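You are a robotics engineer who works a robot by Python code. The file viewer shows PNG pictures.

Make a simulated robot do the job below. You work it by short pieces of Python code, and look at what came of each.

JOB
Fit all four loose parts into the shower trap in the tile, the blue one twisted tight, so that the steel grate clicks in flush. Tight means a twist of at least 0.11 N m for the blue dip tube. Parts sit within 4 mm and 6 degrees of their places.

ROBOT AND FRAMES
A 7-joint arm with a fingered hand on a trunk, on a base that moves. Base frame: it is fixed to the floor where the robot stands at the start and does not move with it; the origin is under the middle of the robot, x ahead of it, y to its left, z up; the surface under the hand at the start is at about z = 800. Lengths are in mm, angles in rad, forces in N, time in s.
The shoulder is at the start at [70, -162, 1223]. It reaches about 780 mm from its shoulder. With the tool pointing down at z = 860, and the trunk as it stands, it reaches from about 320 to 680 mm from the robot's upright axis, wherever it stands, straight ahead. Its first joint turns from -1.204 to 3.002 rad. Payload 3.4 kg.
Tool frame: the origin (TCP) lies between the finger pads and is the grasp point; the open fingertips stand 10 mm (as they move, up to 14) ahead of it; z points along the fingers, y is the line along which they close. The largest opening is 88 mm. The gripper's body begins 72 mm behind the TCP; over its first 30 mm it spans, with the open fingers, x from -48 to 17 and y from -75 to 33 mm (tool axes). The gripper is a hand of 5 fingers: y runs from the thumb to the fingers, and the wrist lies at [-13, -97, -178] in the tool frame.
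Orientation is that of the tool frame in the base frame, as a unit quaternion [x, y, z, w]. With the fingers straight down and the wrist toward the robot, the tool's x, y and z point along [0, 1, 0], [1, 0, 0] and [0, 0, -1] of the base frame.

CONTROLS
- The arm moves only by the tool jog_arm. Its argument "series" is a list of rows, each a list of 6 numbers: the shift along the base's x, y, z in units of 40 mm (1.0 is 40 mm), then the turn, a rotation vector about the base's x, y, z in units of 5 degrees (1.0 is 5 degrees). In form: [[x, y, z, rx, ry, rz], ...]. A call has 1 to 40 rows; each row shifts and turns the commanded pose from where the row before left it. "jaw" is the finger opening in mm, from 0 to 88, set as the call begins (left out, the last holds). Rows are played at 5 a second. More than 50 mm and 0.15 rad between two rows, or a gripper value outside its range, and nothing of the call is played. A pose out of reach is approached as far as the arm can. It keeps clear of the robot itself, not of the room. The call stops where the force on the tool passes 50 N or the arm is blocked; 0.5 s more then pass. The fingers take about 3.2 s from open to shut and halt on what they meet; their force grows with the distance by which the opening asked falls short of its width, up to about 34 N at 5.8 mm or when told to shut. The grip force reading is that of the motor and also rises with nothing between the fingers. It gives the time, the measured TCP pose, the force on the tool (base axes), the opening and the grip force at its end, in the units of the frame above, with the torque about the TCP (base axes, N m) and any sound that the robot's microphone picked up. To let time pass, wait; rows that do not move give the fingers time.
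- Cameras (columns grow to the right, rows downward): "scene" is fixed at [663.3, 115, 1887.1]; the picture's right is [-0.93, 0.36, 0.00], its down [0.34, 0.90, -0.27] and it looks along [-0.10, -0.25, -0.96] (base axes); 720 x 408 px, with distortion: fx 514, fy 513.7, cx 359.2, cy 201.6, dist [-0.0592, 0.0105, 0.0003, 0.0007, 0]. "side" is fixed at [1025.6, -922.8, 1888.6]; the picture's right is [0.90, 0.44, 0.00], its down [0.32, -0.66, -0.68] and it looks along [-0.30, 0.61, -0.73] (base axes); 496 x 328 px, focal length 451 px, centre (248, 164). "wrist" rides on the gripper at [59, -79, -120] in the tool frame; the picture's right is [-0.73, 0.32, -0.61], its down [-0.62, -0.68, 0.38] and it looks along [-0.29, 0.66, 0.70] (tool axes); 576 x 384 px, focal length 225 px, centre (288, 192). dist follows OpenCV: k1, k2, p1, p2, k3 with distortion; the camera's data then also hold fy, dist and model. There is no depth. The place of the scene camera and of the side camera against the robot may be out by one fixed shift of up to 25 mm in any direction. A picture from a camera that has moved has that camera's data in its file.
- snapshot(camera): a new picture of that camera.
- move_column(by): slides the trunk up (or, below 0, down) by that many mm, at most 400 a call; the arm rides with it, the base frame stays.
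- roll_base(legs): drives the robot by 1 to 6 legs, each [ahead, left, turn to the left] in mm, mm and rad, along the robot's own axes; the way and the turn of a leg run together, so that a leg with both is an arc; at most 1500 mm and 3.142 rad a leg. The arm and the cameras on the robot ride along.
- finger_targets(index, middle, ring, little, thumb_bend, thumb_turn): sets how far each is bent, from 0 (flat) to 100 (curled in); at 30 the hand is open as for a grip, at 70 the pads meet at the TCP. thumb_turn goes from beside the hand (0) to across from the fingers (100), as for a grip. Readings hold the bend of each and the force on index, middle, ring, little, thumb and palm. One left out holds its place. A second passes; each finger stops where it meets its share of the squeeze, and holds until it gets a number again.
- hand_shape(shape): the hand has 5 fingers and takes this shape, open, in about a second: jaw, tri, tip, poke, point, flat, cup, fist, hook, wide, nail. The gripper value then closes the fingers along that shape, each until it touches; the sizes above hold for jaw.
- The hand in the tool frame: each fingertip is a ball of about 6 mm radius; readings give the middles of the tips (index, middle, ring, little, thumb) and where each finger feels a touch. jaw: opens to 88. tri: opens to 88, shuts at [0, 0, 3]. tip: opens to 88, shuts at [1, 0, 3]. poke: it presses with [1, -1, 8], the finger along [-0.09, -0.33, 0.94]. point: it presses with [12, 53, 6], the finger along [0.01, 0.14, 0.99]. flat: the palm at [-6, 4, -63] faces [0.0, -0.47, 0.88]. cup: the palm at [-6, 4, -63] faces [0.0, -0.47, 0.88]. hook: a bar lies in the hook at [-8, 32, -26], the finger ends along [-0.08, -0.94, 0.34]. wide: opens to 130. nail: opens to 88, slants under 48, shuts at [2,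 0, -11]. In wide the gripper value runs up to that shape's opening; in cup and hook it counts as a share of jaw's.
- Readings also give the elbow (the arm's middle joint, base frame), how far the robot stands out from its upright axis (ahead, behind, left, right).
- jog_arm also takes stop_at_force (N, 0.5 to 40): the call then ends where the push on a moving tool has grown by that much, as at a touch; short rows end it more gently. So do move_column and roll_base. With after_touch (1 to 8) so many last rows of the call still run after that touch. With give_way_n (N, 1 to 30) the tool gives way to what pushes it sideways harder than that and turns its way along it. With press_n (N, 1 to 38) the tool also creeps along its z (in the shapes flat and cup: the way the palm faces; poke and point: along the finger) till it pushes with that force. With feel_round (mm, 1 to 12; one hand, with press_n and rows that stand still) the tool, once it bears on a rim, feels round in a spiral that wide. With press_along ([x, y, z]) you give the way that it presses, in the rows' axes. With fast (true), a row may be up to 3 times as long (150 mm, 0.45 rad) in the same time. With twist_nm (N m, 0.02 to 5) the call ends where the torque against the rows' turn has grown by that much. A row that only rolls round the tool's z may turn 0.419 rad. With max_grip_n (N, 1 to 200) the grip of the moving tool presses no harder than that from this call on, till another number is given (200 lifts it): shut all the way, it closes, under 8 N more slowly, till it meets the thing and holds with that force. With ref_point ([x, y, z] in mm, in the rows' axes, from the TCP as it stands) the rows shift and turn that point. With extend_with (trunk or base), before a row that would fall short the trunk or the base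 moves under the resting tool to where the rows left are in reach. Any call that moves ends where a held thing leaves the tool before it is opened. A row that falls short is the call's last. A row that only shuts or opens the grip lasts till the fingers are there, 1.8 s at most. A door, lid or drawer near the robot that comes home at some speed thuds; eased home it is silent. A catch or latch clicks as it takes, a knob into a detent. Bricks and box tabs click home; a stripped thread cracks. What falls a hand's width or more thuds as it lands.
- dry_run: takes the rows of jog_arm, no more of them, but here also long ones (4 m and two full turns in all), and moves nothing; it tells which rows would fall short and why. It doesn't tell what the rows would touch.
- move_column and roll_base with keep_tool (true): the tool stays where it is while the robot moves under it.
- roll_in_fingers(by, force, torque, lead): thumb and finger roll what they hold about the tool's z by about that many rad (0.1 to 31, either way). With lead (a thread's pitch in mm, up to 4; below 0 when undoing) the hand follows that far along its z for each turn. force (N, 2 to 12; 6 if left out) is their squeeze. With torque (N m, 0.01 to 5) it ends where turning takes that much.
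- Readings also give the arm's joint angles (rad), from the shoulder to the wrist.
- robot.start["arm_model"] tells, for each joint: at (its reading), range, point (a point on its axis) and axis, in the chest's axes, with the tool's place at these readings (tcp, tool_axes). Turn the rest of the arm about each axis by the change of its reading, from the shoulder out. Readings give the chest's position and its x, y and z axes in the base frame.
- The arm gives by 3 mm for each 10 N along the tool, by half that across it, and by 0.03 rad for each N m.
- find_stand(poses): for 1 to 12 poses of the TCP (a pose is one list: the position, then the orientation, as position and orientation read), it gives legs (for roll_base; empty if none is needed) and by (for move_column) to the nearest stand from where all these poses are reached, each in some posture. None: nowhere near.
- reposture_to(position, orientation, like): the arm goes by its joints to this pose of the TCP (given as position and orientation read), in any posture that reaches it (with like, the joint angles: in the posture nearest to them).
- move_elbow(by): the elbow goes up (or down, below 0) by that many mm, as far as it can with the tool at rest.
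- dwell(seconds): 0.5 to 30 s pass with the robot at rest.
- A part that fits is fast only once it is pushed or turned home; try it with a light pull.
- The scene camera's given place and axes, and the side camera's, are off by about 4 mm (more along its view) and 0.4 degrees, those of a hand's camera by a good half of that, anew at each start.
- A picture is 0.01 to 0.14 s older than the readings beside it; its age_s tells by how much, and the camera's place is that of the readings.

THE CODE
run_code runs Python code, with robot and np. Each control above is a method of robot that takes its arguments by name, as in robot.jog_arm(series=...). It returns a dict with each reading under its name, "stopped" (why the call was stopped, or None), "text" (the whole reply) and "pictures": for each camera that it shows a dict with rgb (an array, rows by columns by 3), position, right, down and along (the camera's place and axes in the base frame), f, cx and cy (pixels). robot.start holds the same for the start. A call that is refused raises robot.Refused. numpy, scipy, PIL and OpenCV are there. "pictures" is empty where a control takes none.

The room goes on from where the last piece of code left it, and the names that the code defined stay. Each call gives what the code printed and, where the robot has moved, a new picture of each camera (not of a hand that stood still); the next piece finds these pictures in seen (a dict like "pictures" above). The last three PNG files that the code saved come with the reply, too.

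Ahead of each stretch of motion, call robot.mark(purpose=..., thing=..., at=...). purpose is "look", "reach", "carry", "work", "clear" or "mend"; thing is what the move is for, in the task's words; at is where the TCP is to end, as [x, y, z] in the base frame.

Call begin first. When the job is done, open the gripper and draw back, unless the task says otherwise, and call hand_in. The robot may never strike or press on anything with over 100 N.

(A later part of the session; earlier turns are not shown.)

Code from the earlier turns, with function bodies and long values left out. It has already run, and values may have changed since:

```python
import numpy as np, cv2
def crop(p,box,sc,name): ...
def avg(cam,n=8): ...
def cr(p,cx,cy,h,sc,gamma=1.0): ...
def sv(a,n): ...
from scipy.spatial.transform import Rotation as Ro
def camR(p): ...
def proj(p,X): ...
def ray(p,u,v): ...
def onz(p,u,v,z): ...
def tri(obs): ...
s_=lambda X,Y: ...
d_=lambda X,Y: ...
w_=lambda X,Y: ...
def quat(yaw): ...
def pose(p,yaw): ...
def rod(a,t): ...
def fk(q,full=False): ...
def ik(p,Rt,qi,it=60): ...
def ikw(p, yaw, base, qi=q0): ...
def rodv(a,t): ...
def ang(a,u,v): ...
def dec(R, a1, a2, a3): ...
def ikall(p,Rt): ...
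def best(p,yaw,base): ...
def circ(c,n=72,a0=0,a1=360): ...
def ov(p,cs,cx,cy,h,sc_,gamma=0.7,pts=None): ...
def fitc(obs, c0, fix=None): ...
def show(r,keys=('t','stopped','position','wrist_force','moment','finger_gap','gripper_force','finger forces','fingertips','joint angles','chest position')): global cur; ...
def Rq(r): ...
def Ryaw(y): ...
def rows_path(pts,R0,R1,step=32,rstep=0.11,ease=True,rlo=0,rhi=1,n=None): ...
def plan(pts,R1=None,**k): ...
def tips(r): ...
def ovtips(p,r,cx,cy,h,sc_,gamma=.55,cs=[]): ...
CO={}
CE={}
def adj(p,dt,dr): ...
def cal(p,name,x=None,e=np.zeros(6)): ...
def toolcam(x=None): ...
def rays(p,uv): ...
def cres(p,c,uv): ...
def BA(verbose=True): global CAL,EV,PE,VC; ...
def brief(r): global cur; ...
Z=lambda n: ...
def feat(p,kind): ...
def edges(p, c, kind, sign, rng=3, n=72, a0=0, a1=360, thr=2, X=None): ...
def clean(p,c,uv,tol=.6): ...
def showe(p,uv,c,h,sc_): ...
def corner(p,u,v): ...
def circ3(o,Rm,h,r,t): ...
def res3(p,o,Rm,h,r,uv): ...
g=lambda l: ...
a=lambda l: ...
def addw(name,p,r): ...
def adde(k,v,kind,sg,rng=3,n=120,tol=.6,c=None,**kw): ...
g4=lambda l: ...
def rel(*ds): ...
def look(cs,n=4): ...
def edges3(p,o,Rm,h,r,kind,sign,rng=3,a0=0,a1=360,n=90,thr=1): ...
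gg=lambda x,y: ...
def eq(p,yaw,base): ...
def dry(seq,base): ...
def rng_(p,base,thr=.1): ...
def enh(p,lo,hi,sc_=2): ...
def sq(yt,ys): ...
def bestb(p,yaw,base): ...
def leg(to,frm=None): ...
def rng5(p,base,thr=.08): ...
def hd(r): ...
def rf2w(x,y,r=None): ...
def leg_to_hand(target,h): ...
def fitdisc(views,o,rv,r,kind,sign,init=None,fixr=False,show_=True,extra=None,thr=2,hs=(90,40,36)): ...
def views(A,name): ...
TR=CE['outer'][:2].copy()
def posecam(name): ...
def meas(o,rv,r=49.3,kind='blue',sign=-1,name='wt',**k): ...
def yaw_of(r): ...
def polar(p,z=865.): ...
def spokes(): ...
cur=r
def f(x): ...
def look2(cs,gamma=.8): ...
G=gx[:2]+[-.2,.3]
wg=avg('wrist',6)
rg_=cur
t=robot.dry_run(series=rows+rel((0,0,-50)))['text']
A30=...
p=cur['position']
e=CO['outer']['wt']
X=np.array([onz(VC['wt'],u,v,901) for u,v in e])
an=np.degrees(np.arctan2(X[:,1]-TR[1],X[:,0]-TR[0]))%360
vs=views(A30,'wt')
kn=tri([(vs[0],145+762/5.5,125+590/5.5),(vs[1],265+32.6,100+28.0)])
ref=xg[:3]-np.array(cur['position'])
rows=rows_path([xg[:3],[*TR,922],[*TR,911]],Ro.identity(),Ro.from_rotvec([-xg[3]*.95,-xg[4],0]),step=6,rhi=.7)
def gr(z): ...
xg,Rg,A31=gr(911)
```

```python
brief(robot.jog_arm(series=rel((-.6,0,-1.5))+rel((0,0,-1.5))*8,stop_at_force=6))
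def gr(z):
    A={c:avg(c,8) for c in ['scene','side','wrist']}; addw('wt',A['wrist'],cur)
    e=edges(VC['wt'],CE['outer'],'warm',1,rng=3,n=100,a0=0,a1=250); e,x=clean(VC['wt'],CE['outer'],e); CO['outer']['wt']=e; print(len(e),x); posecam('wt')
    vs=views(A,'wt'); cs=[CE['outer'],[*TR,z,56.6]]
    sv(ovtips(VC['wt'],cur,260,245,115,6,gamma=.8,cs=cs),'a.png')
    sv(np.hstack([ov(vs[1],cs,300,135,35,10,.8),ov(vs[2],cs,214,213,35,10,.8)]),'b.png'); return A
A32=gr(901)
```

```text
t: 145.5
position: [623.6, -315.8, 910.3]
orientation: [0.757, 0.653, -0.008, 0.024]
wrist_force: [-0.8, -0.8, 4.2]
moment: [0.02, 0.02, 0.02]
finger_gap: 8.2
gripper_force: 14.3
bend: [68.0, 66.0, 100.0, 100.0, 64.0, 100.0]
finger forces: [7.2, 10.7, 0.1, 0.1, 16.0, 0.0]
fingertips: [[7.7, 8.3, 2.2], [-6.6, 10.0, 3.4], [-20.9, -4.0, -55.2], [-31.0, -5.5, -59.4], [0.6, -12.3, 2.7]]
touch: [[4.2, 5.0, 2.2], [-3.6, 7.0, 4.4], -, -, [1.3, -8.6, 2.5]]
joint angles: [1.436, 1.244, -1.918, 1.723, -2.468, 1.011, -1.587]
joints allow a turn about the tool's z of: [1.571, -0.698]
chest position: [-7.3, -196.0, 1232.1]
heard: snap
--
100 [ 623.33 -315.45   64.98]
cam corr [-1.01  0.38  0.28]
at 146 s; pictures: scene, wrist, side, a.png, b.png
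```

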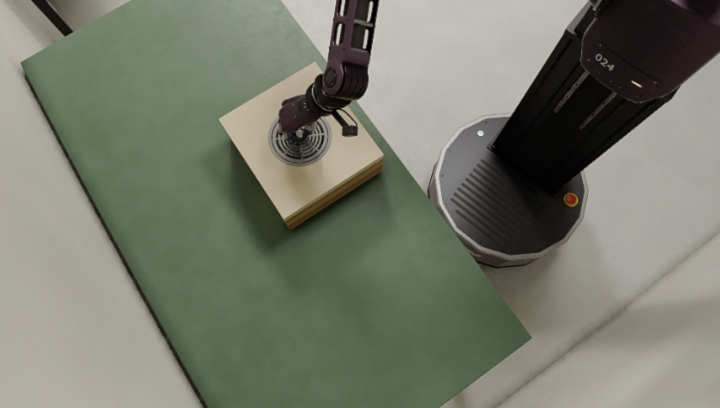

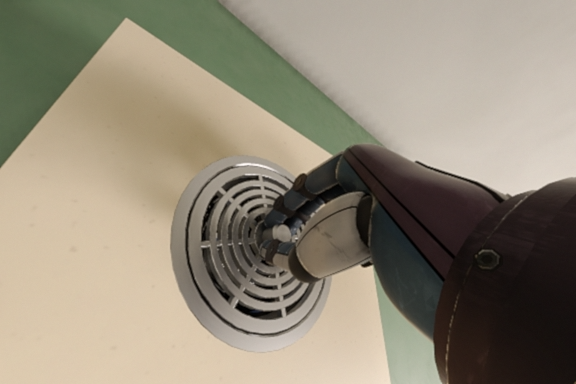

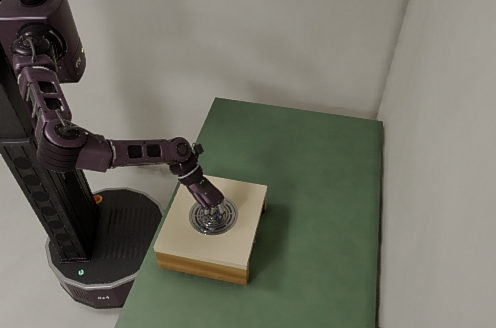

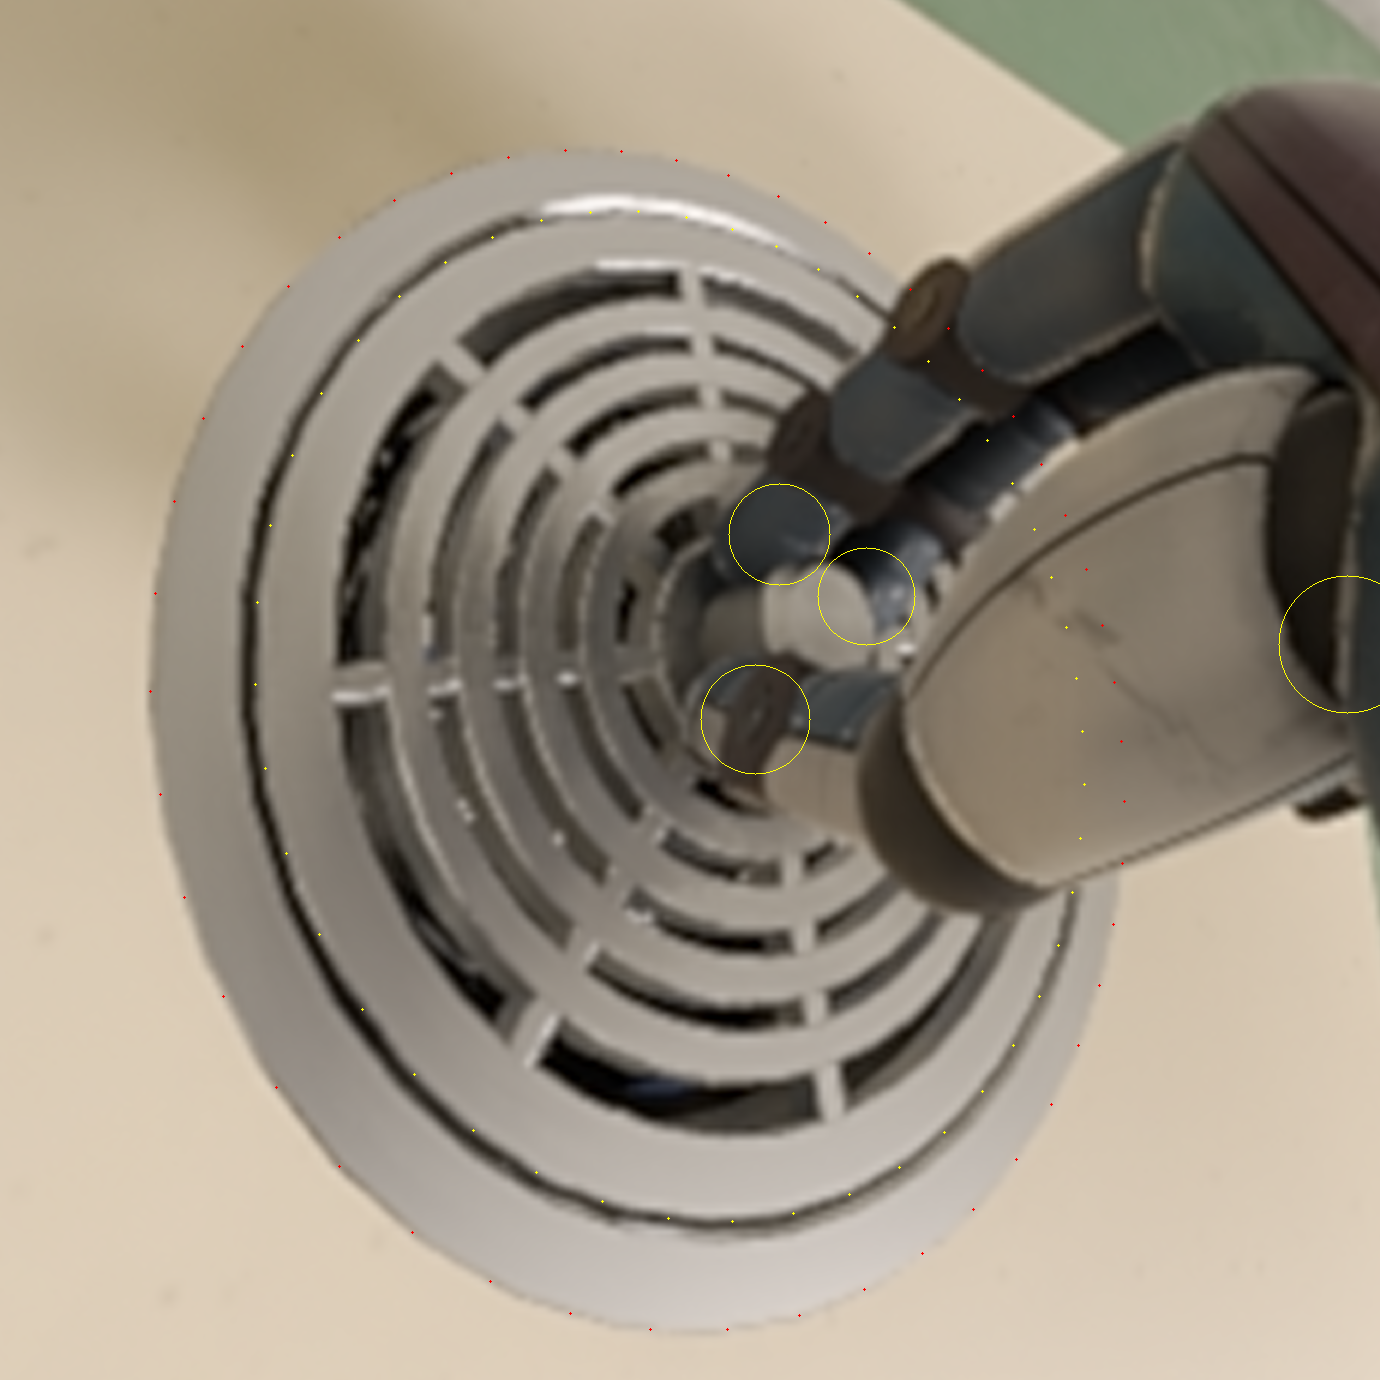

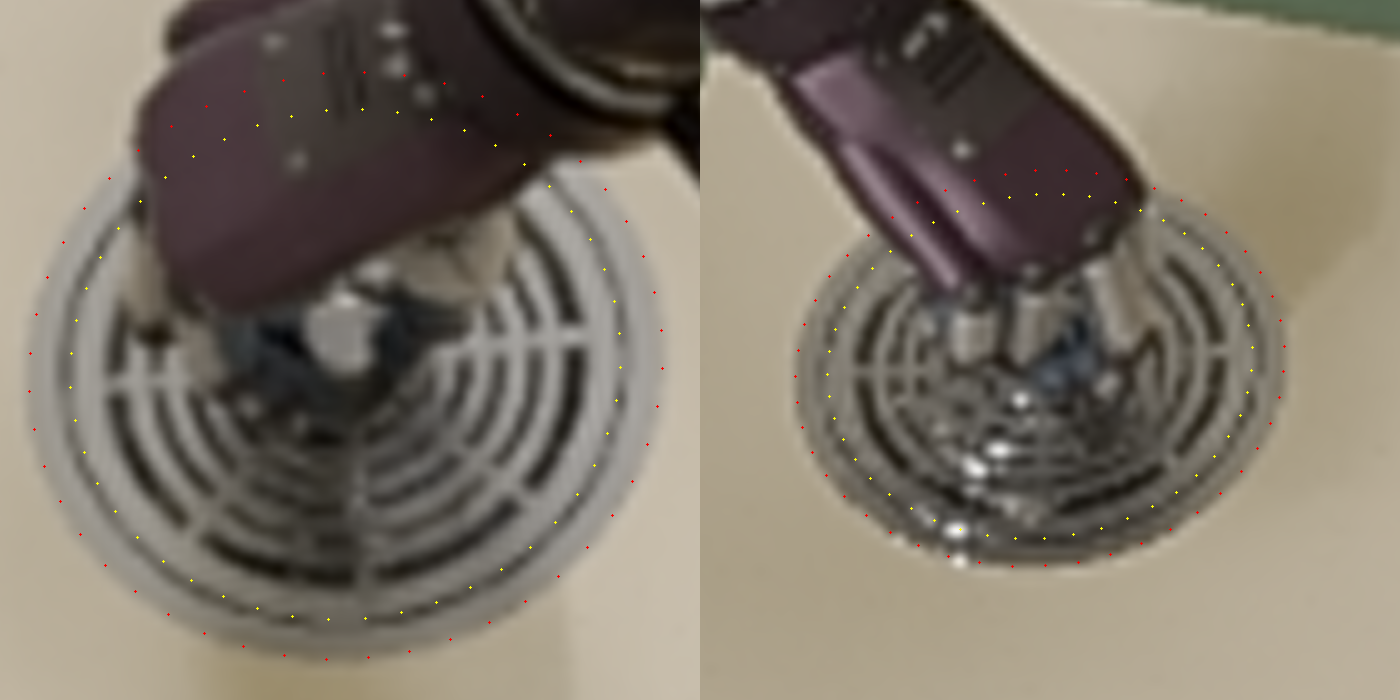

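```python
robot.mark(purpose='work',thing='steel grate',at=[*TR,911])
brief(robot.jog_arm(series=rel((0,0,-1),(0,0,-1))+Z(2)))
brief(robot.jog_arm(series=rel((0,0,2),(0,0,2),(0,0,1.3))+Z(3)))
A33=gr(901)
```

```text
t: 146.4
position: [623.6, -315.8, 910.3]
orientation: [0.757, 0.653, -0.008, 0.024]
wrist_force: [0.3, -0.8, 5.2]
mean force: [0.34, -0.73, 5.46]
moment: [0.03, 0.02, 0.0]
finger_gap: 8.2
gripper_force: 14.0
bend: [68.0, 66.0, 100.0, 100.0, 64.0, 100.0]
finger forces: [7.7, 10.8, 0.0, 0.0, 16.9, 0.1]
fingertips: [[7.7, 8.3, 2.2], [-6.6, 10.0, 3.4], [-20.9, -4.0, -55.2], [-31.0, -5.5, -59.4], [0.6, -12.3, 2.7]]
touch: [[6.0, 6.4, 3.9], [-3.9, 7.5, 4.8], -, -, [0.3, -9.5, 3.8]]
joint angles: [1.435, 1.244, -1.918, 1.721, -2.468, 1.009, -1.587]
joints allow a turn about the tool's z of: [1.571, -0.698]
chest position: [-8.4, -195.6, 1231.6]
--
t: 147.7
position: [623.9, -315.9, 910.8]
orientation: [0.757, 0.653, -0.01, 0.023]
wrist_force: [-0.9, 1.1, -3.5]
mean force: [0.02, 0.91, -2.85]
moment: [0.03, 0.0, 0.01]
finger_gap: 7.3
gripper_force: 14.0
bend: [68.0, 67.0, 100.0, 100.0, 64.0, 100.0]
finger forces: [6.1, 8.2, 0.0, 0.0, 11.5, 0.1]
fingertips: [[7.7, 8.3, 2.2], [-7.6, 9.0, 3.9], [-20.9, -4.0, -55.2], [-31.0, -5.5, -59.4], [2.8, -12.3, 2.4]]
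touch: [[4.8, 5.2, 3.0], [-4.3, 6.6, 3.8], -, -, [1.4, -7.3, 1.4]]
joint angles: [1.438, 1.246, -1.916, 1.726, -2.464, 1.014, -1.59]
joints allow a turn about the tool's z of: [1.571, -0.698]
chest position: [-8.3, -195.8, 1232.1]
--
100 [ 623.31 -315.15   65.15]
cam corr [-0.75 -0.06 -0.06]
at 148 s; pictures: scene, wrist, side, a.png, b.png
```

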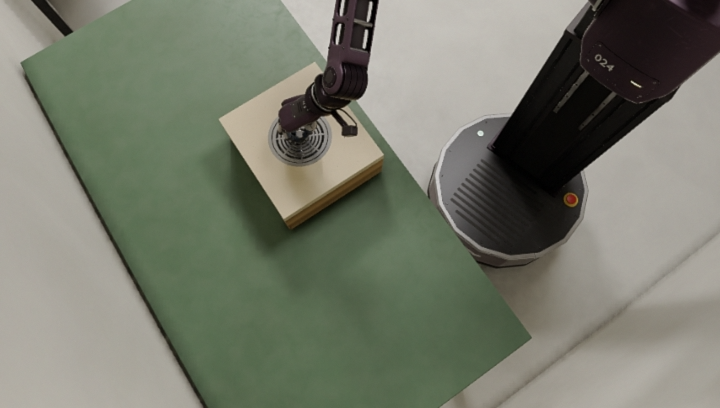

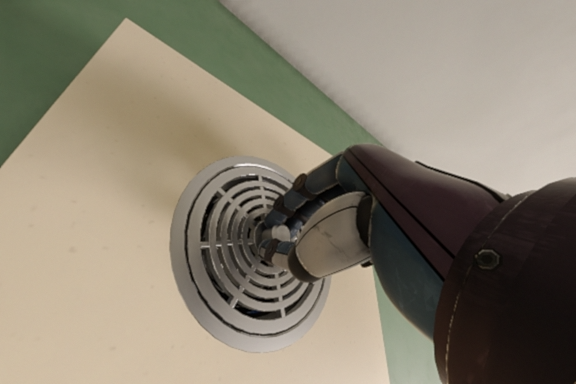

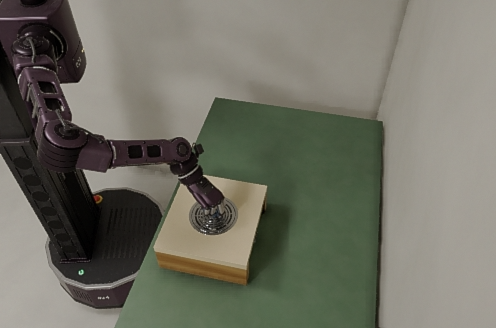

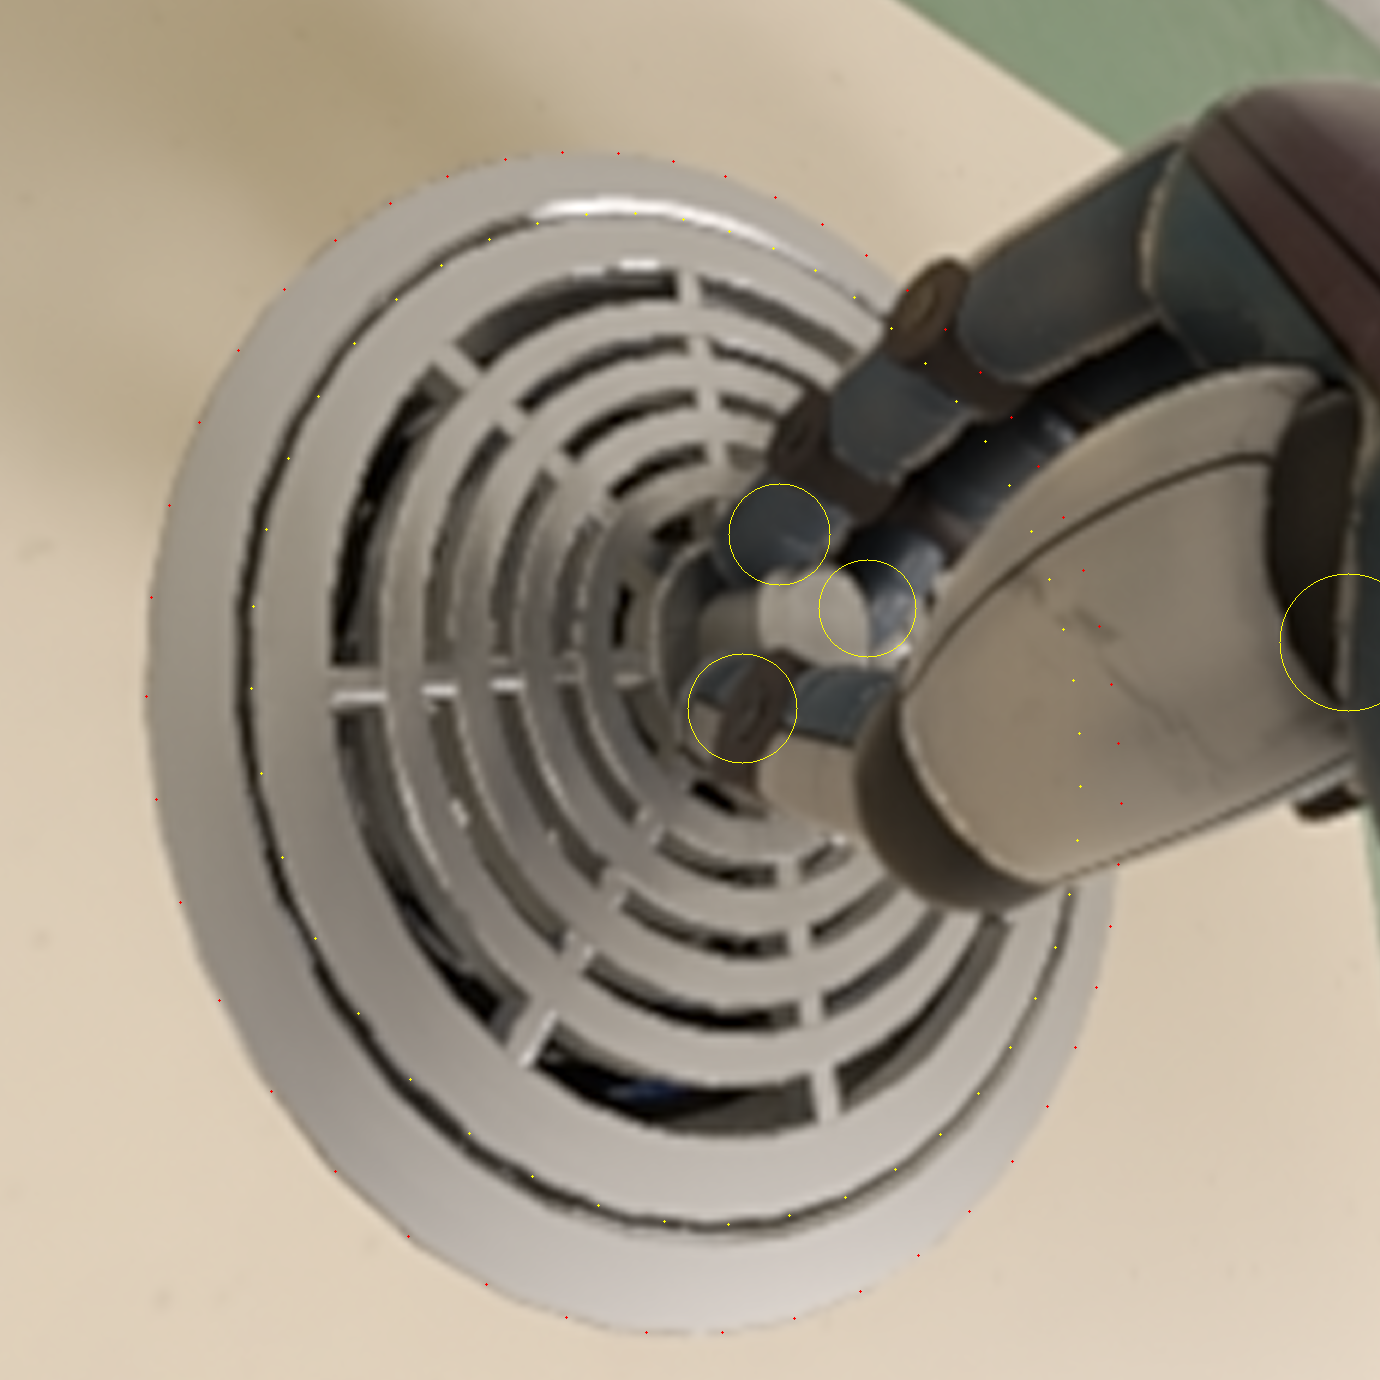

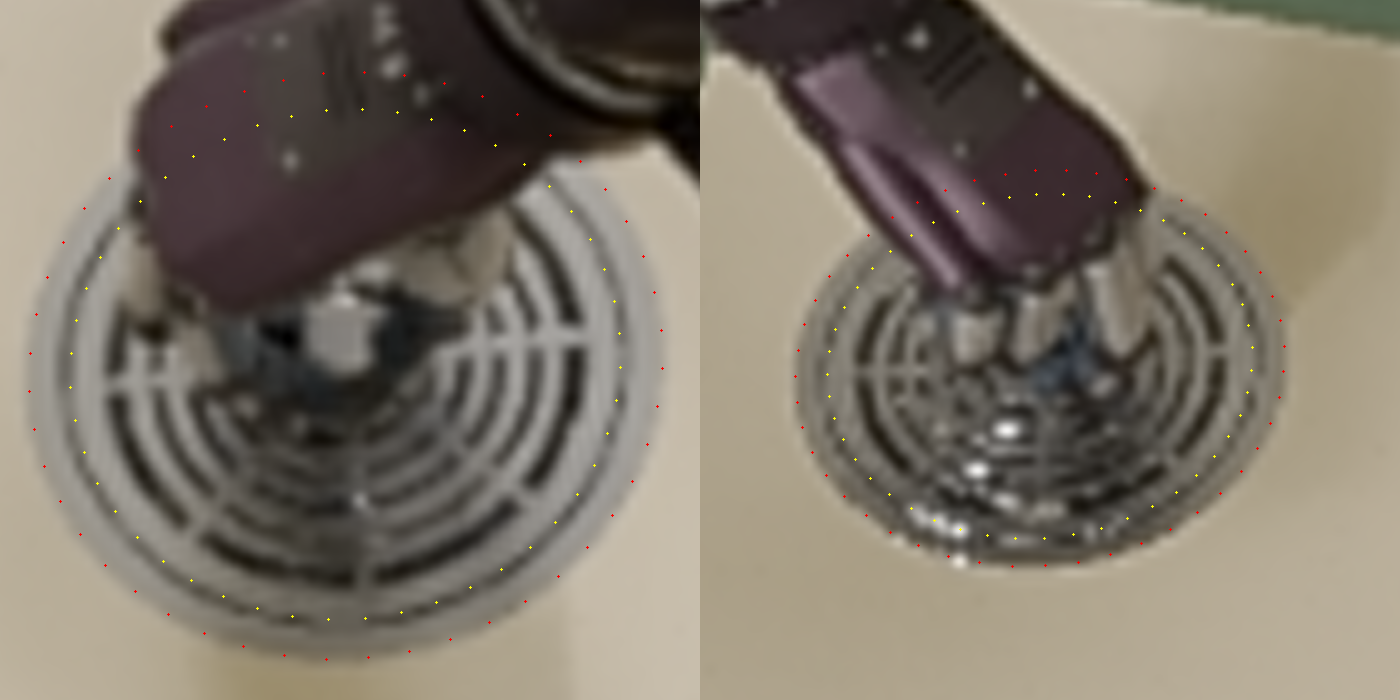

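```python
p=cur['position']; end=[p[0]-45,p[1]-45,1040]
robot.mark(purpose='clear',thing='steel grate',at=end)
rows=Z(4)+rel((0,0,4),(0,0,9))+rows_path([[p[0],p[1],p[2]+13],[p[0],p[1],960],end],Ro.identity(),Ro.identity(),step=25)
t=robot.dry_run(series=rows)['text']; print(t[:80])
brief(robot.jog_arm(series=rows,jaw=50))
A={c:avg(c,8) for c in ['scene','side','wrist']}; addw('wt',A['wrist'],cur); adde('outer','wt','warm',1,rng=4); posecam('wt'); vs=views(A,'wt')
cs=[CE['outer'],[*TR,901,56.6]]; c=proj(vs[0],CE['outer'][:3])[0].round()
sv(ov(vs[0],cs,c[0],c[1],80,7,.8),'a.png')
sv(np.hstack([ov(vs[1],cs,300,135,35,10,.8),ov(vs[2],cs,214,213,35,10,.8)]),'b.png')
```

```text
every row is in reach
fingertips at the last pose, as now bent (base frame): [[5
t: 152.4
position: [578.3, -359.8, 1041.5]
orientation: [0.758, 0.652, -0.009, 0.023]
wrist_force: [-0.1, 0.5, -0.4]
moment: [0.0, 0.0, -0.02]
finger_gap: 49.9
gripper_force: 0.1
bend: [47.0, 47.0, 95.0, 96.0, 47.0, 99.0]
finger forces: [0.0, 0.0, 0.0, 0.0, 0.0, 0.0]
fingertips: [[8.0, 31.3, 3.4], [-7.4, 30.6, 2.9], [-20.6, -5.8, -47.1], [-30.3, -7.5, -51.7], [-0.3, -32.6, 3.5]]
joint angles: [1.674, 1.553, -1.726, 2.04, -2.243, 1.311, -1.904]
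joints allow a turn about the tool's z of: [0.175, -0.698]
chest position: [-8.0, -196.6, 1232.7]
--
outer wt 120 [ 623.29 -313.96   65.3 ]
cam corr [-0.22 -0.95 -0.48]
at 152 s; pictures: scene, wrist, side, a.png, b.png
```

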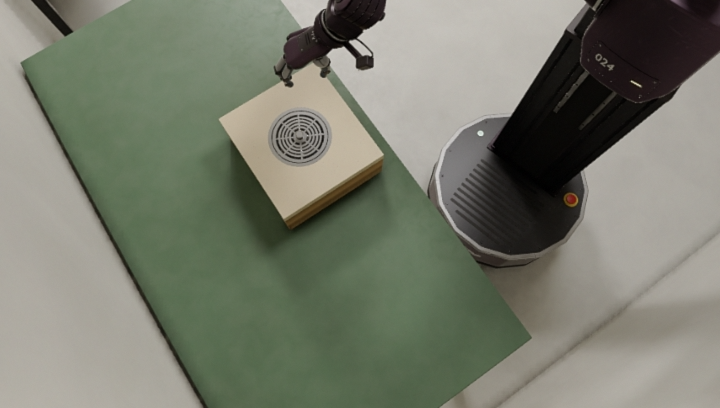

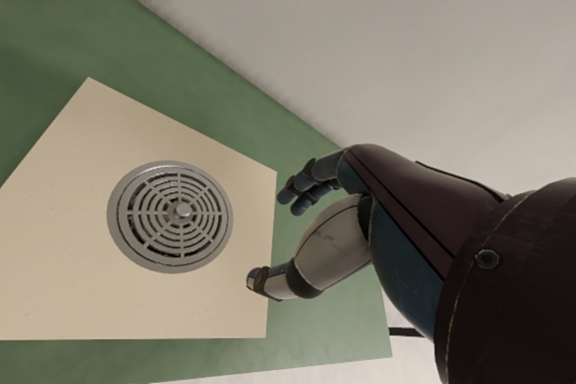

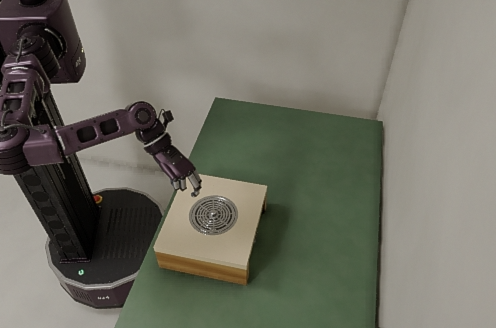

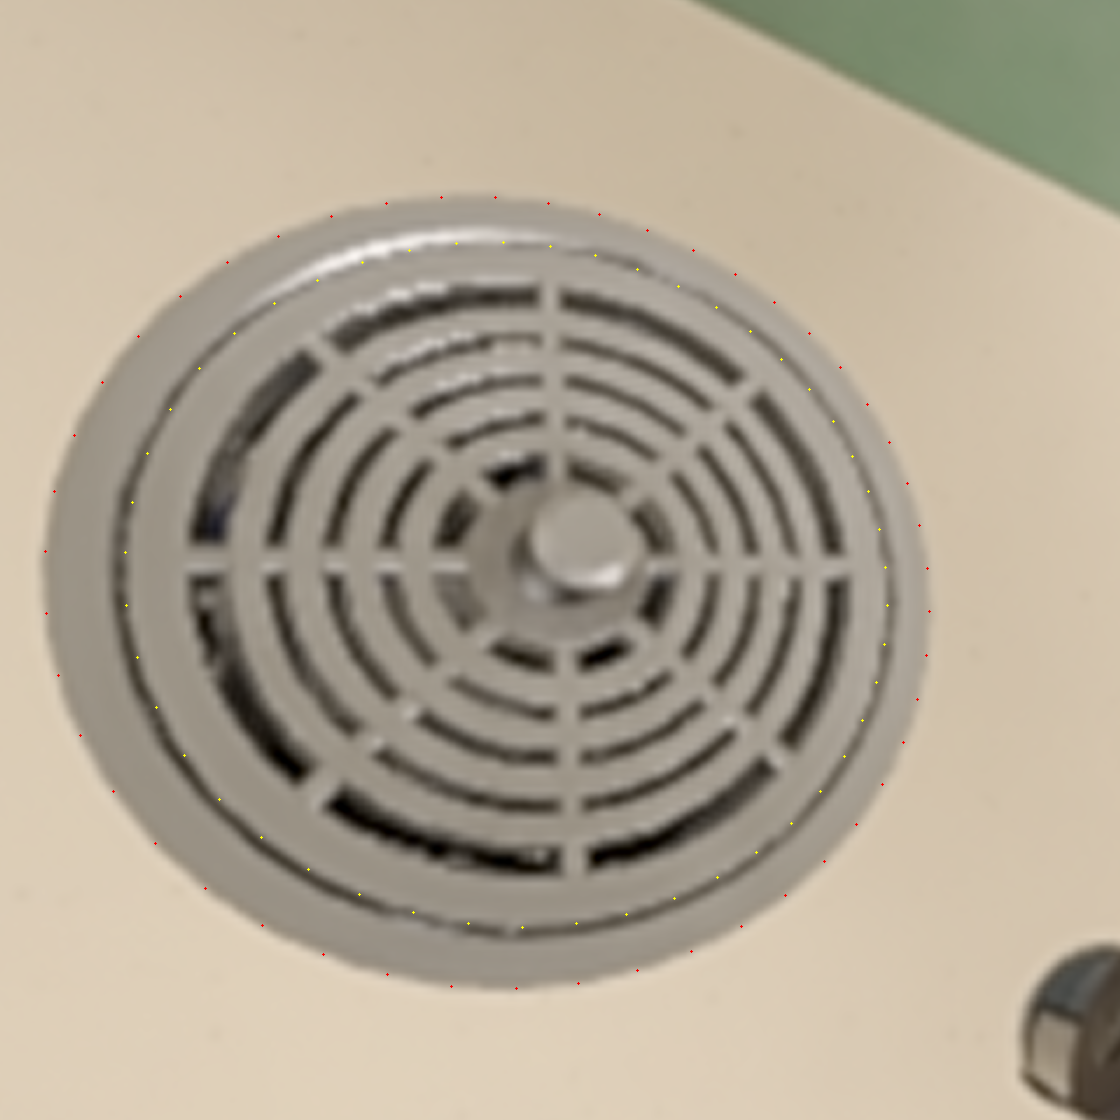

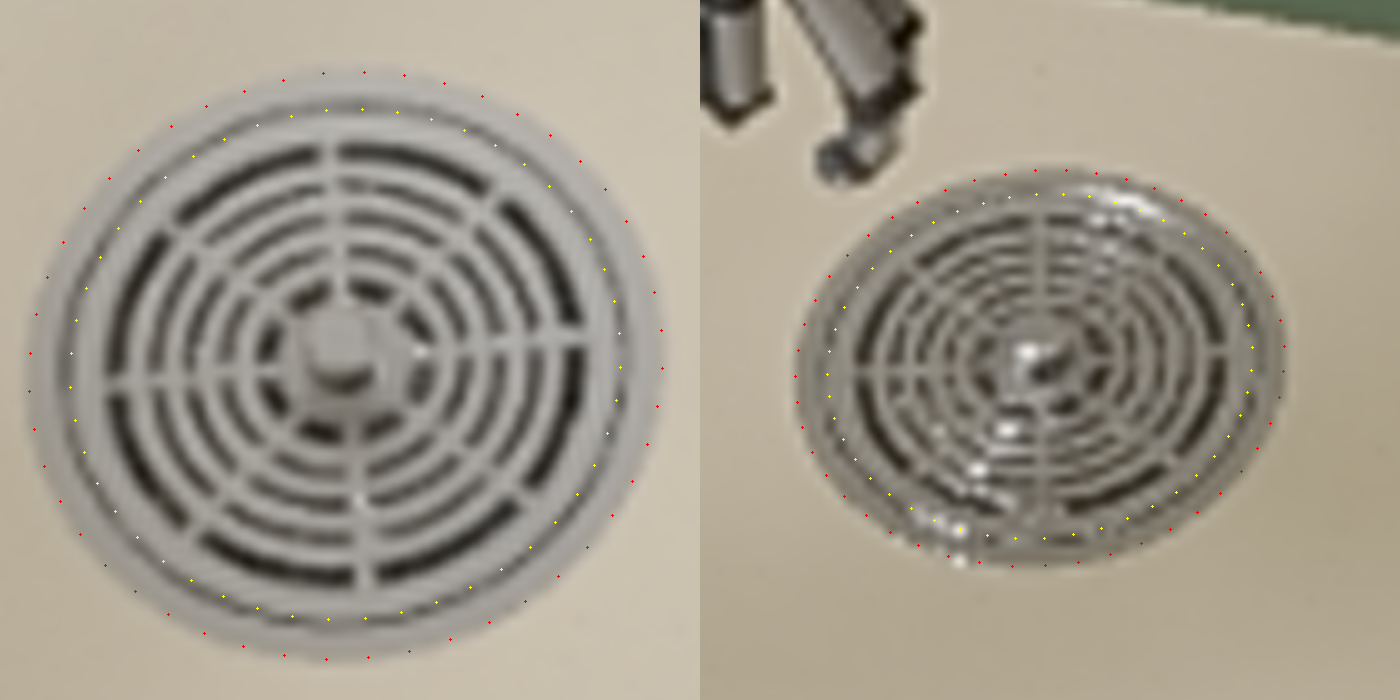

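Request:
hand_in()

```text
Handed in.
```

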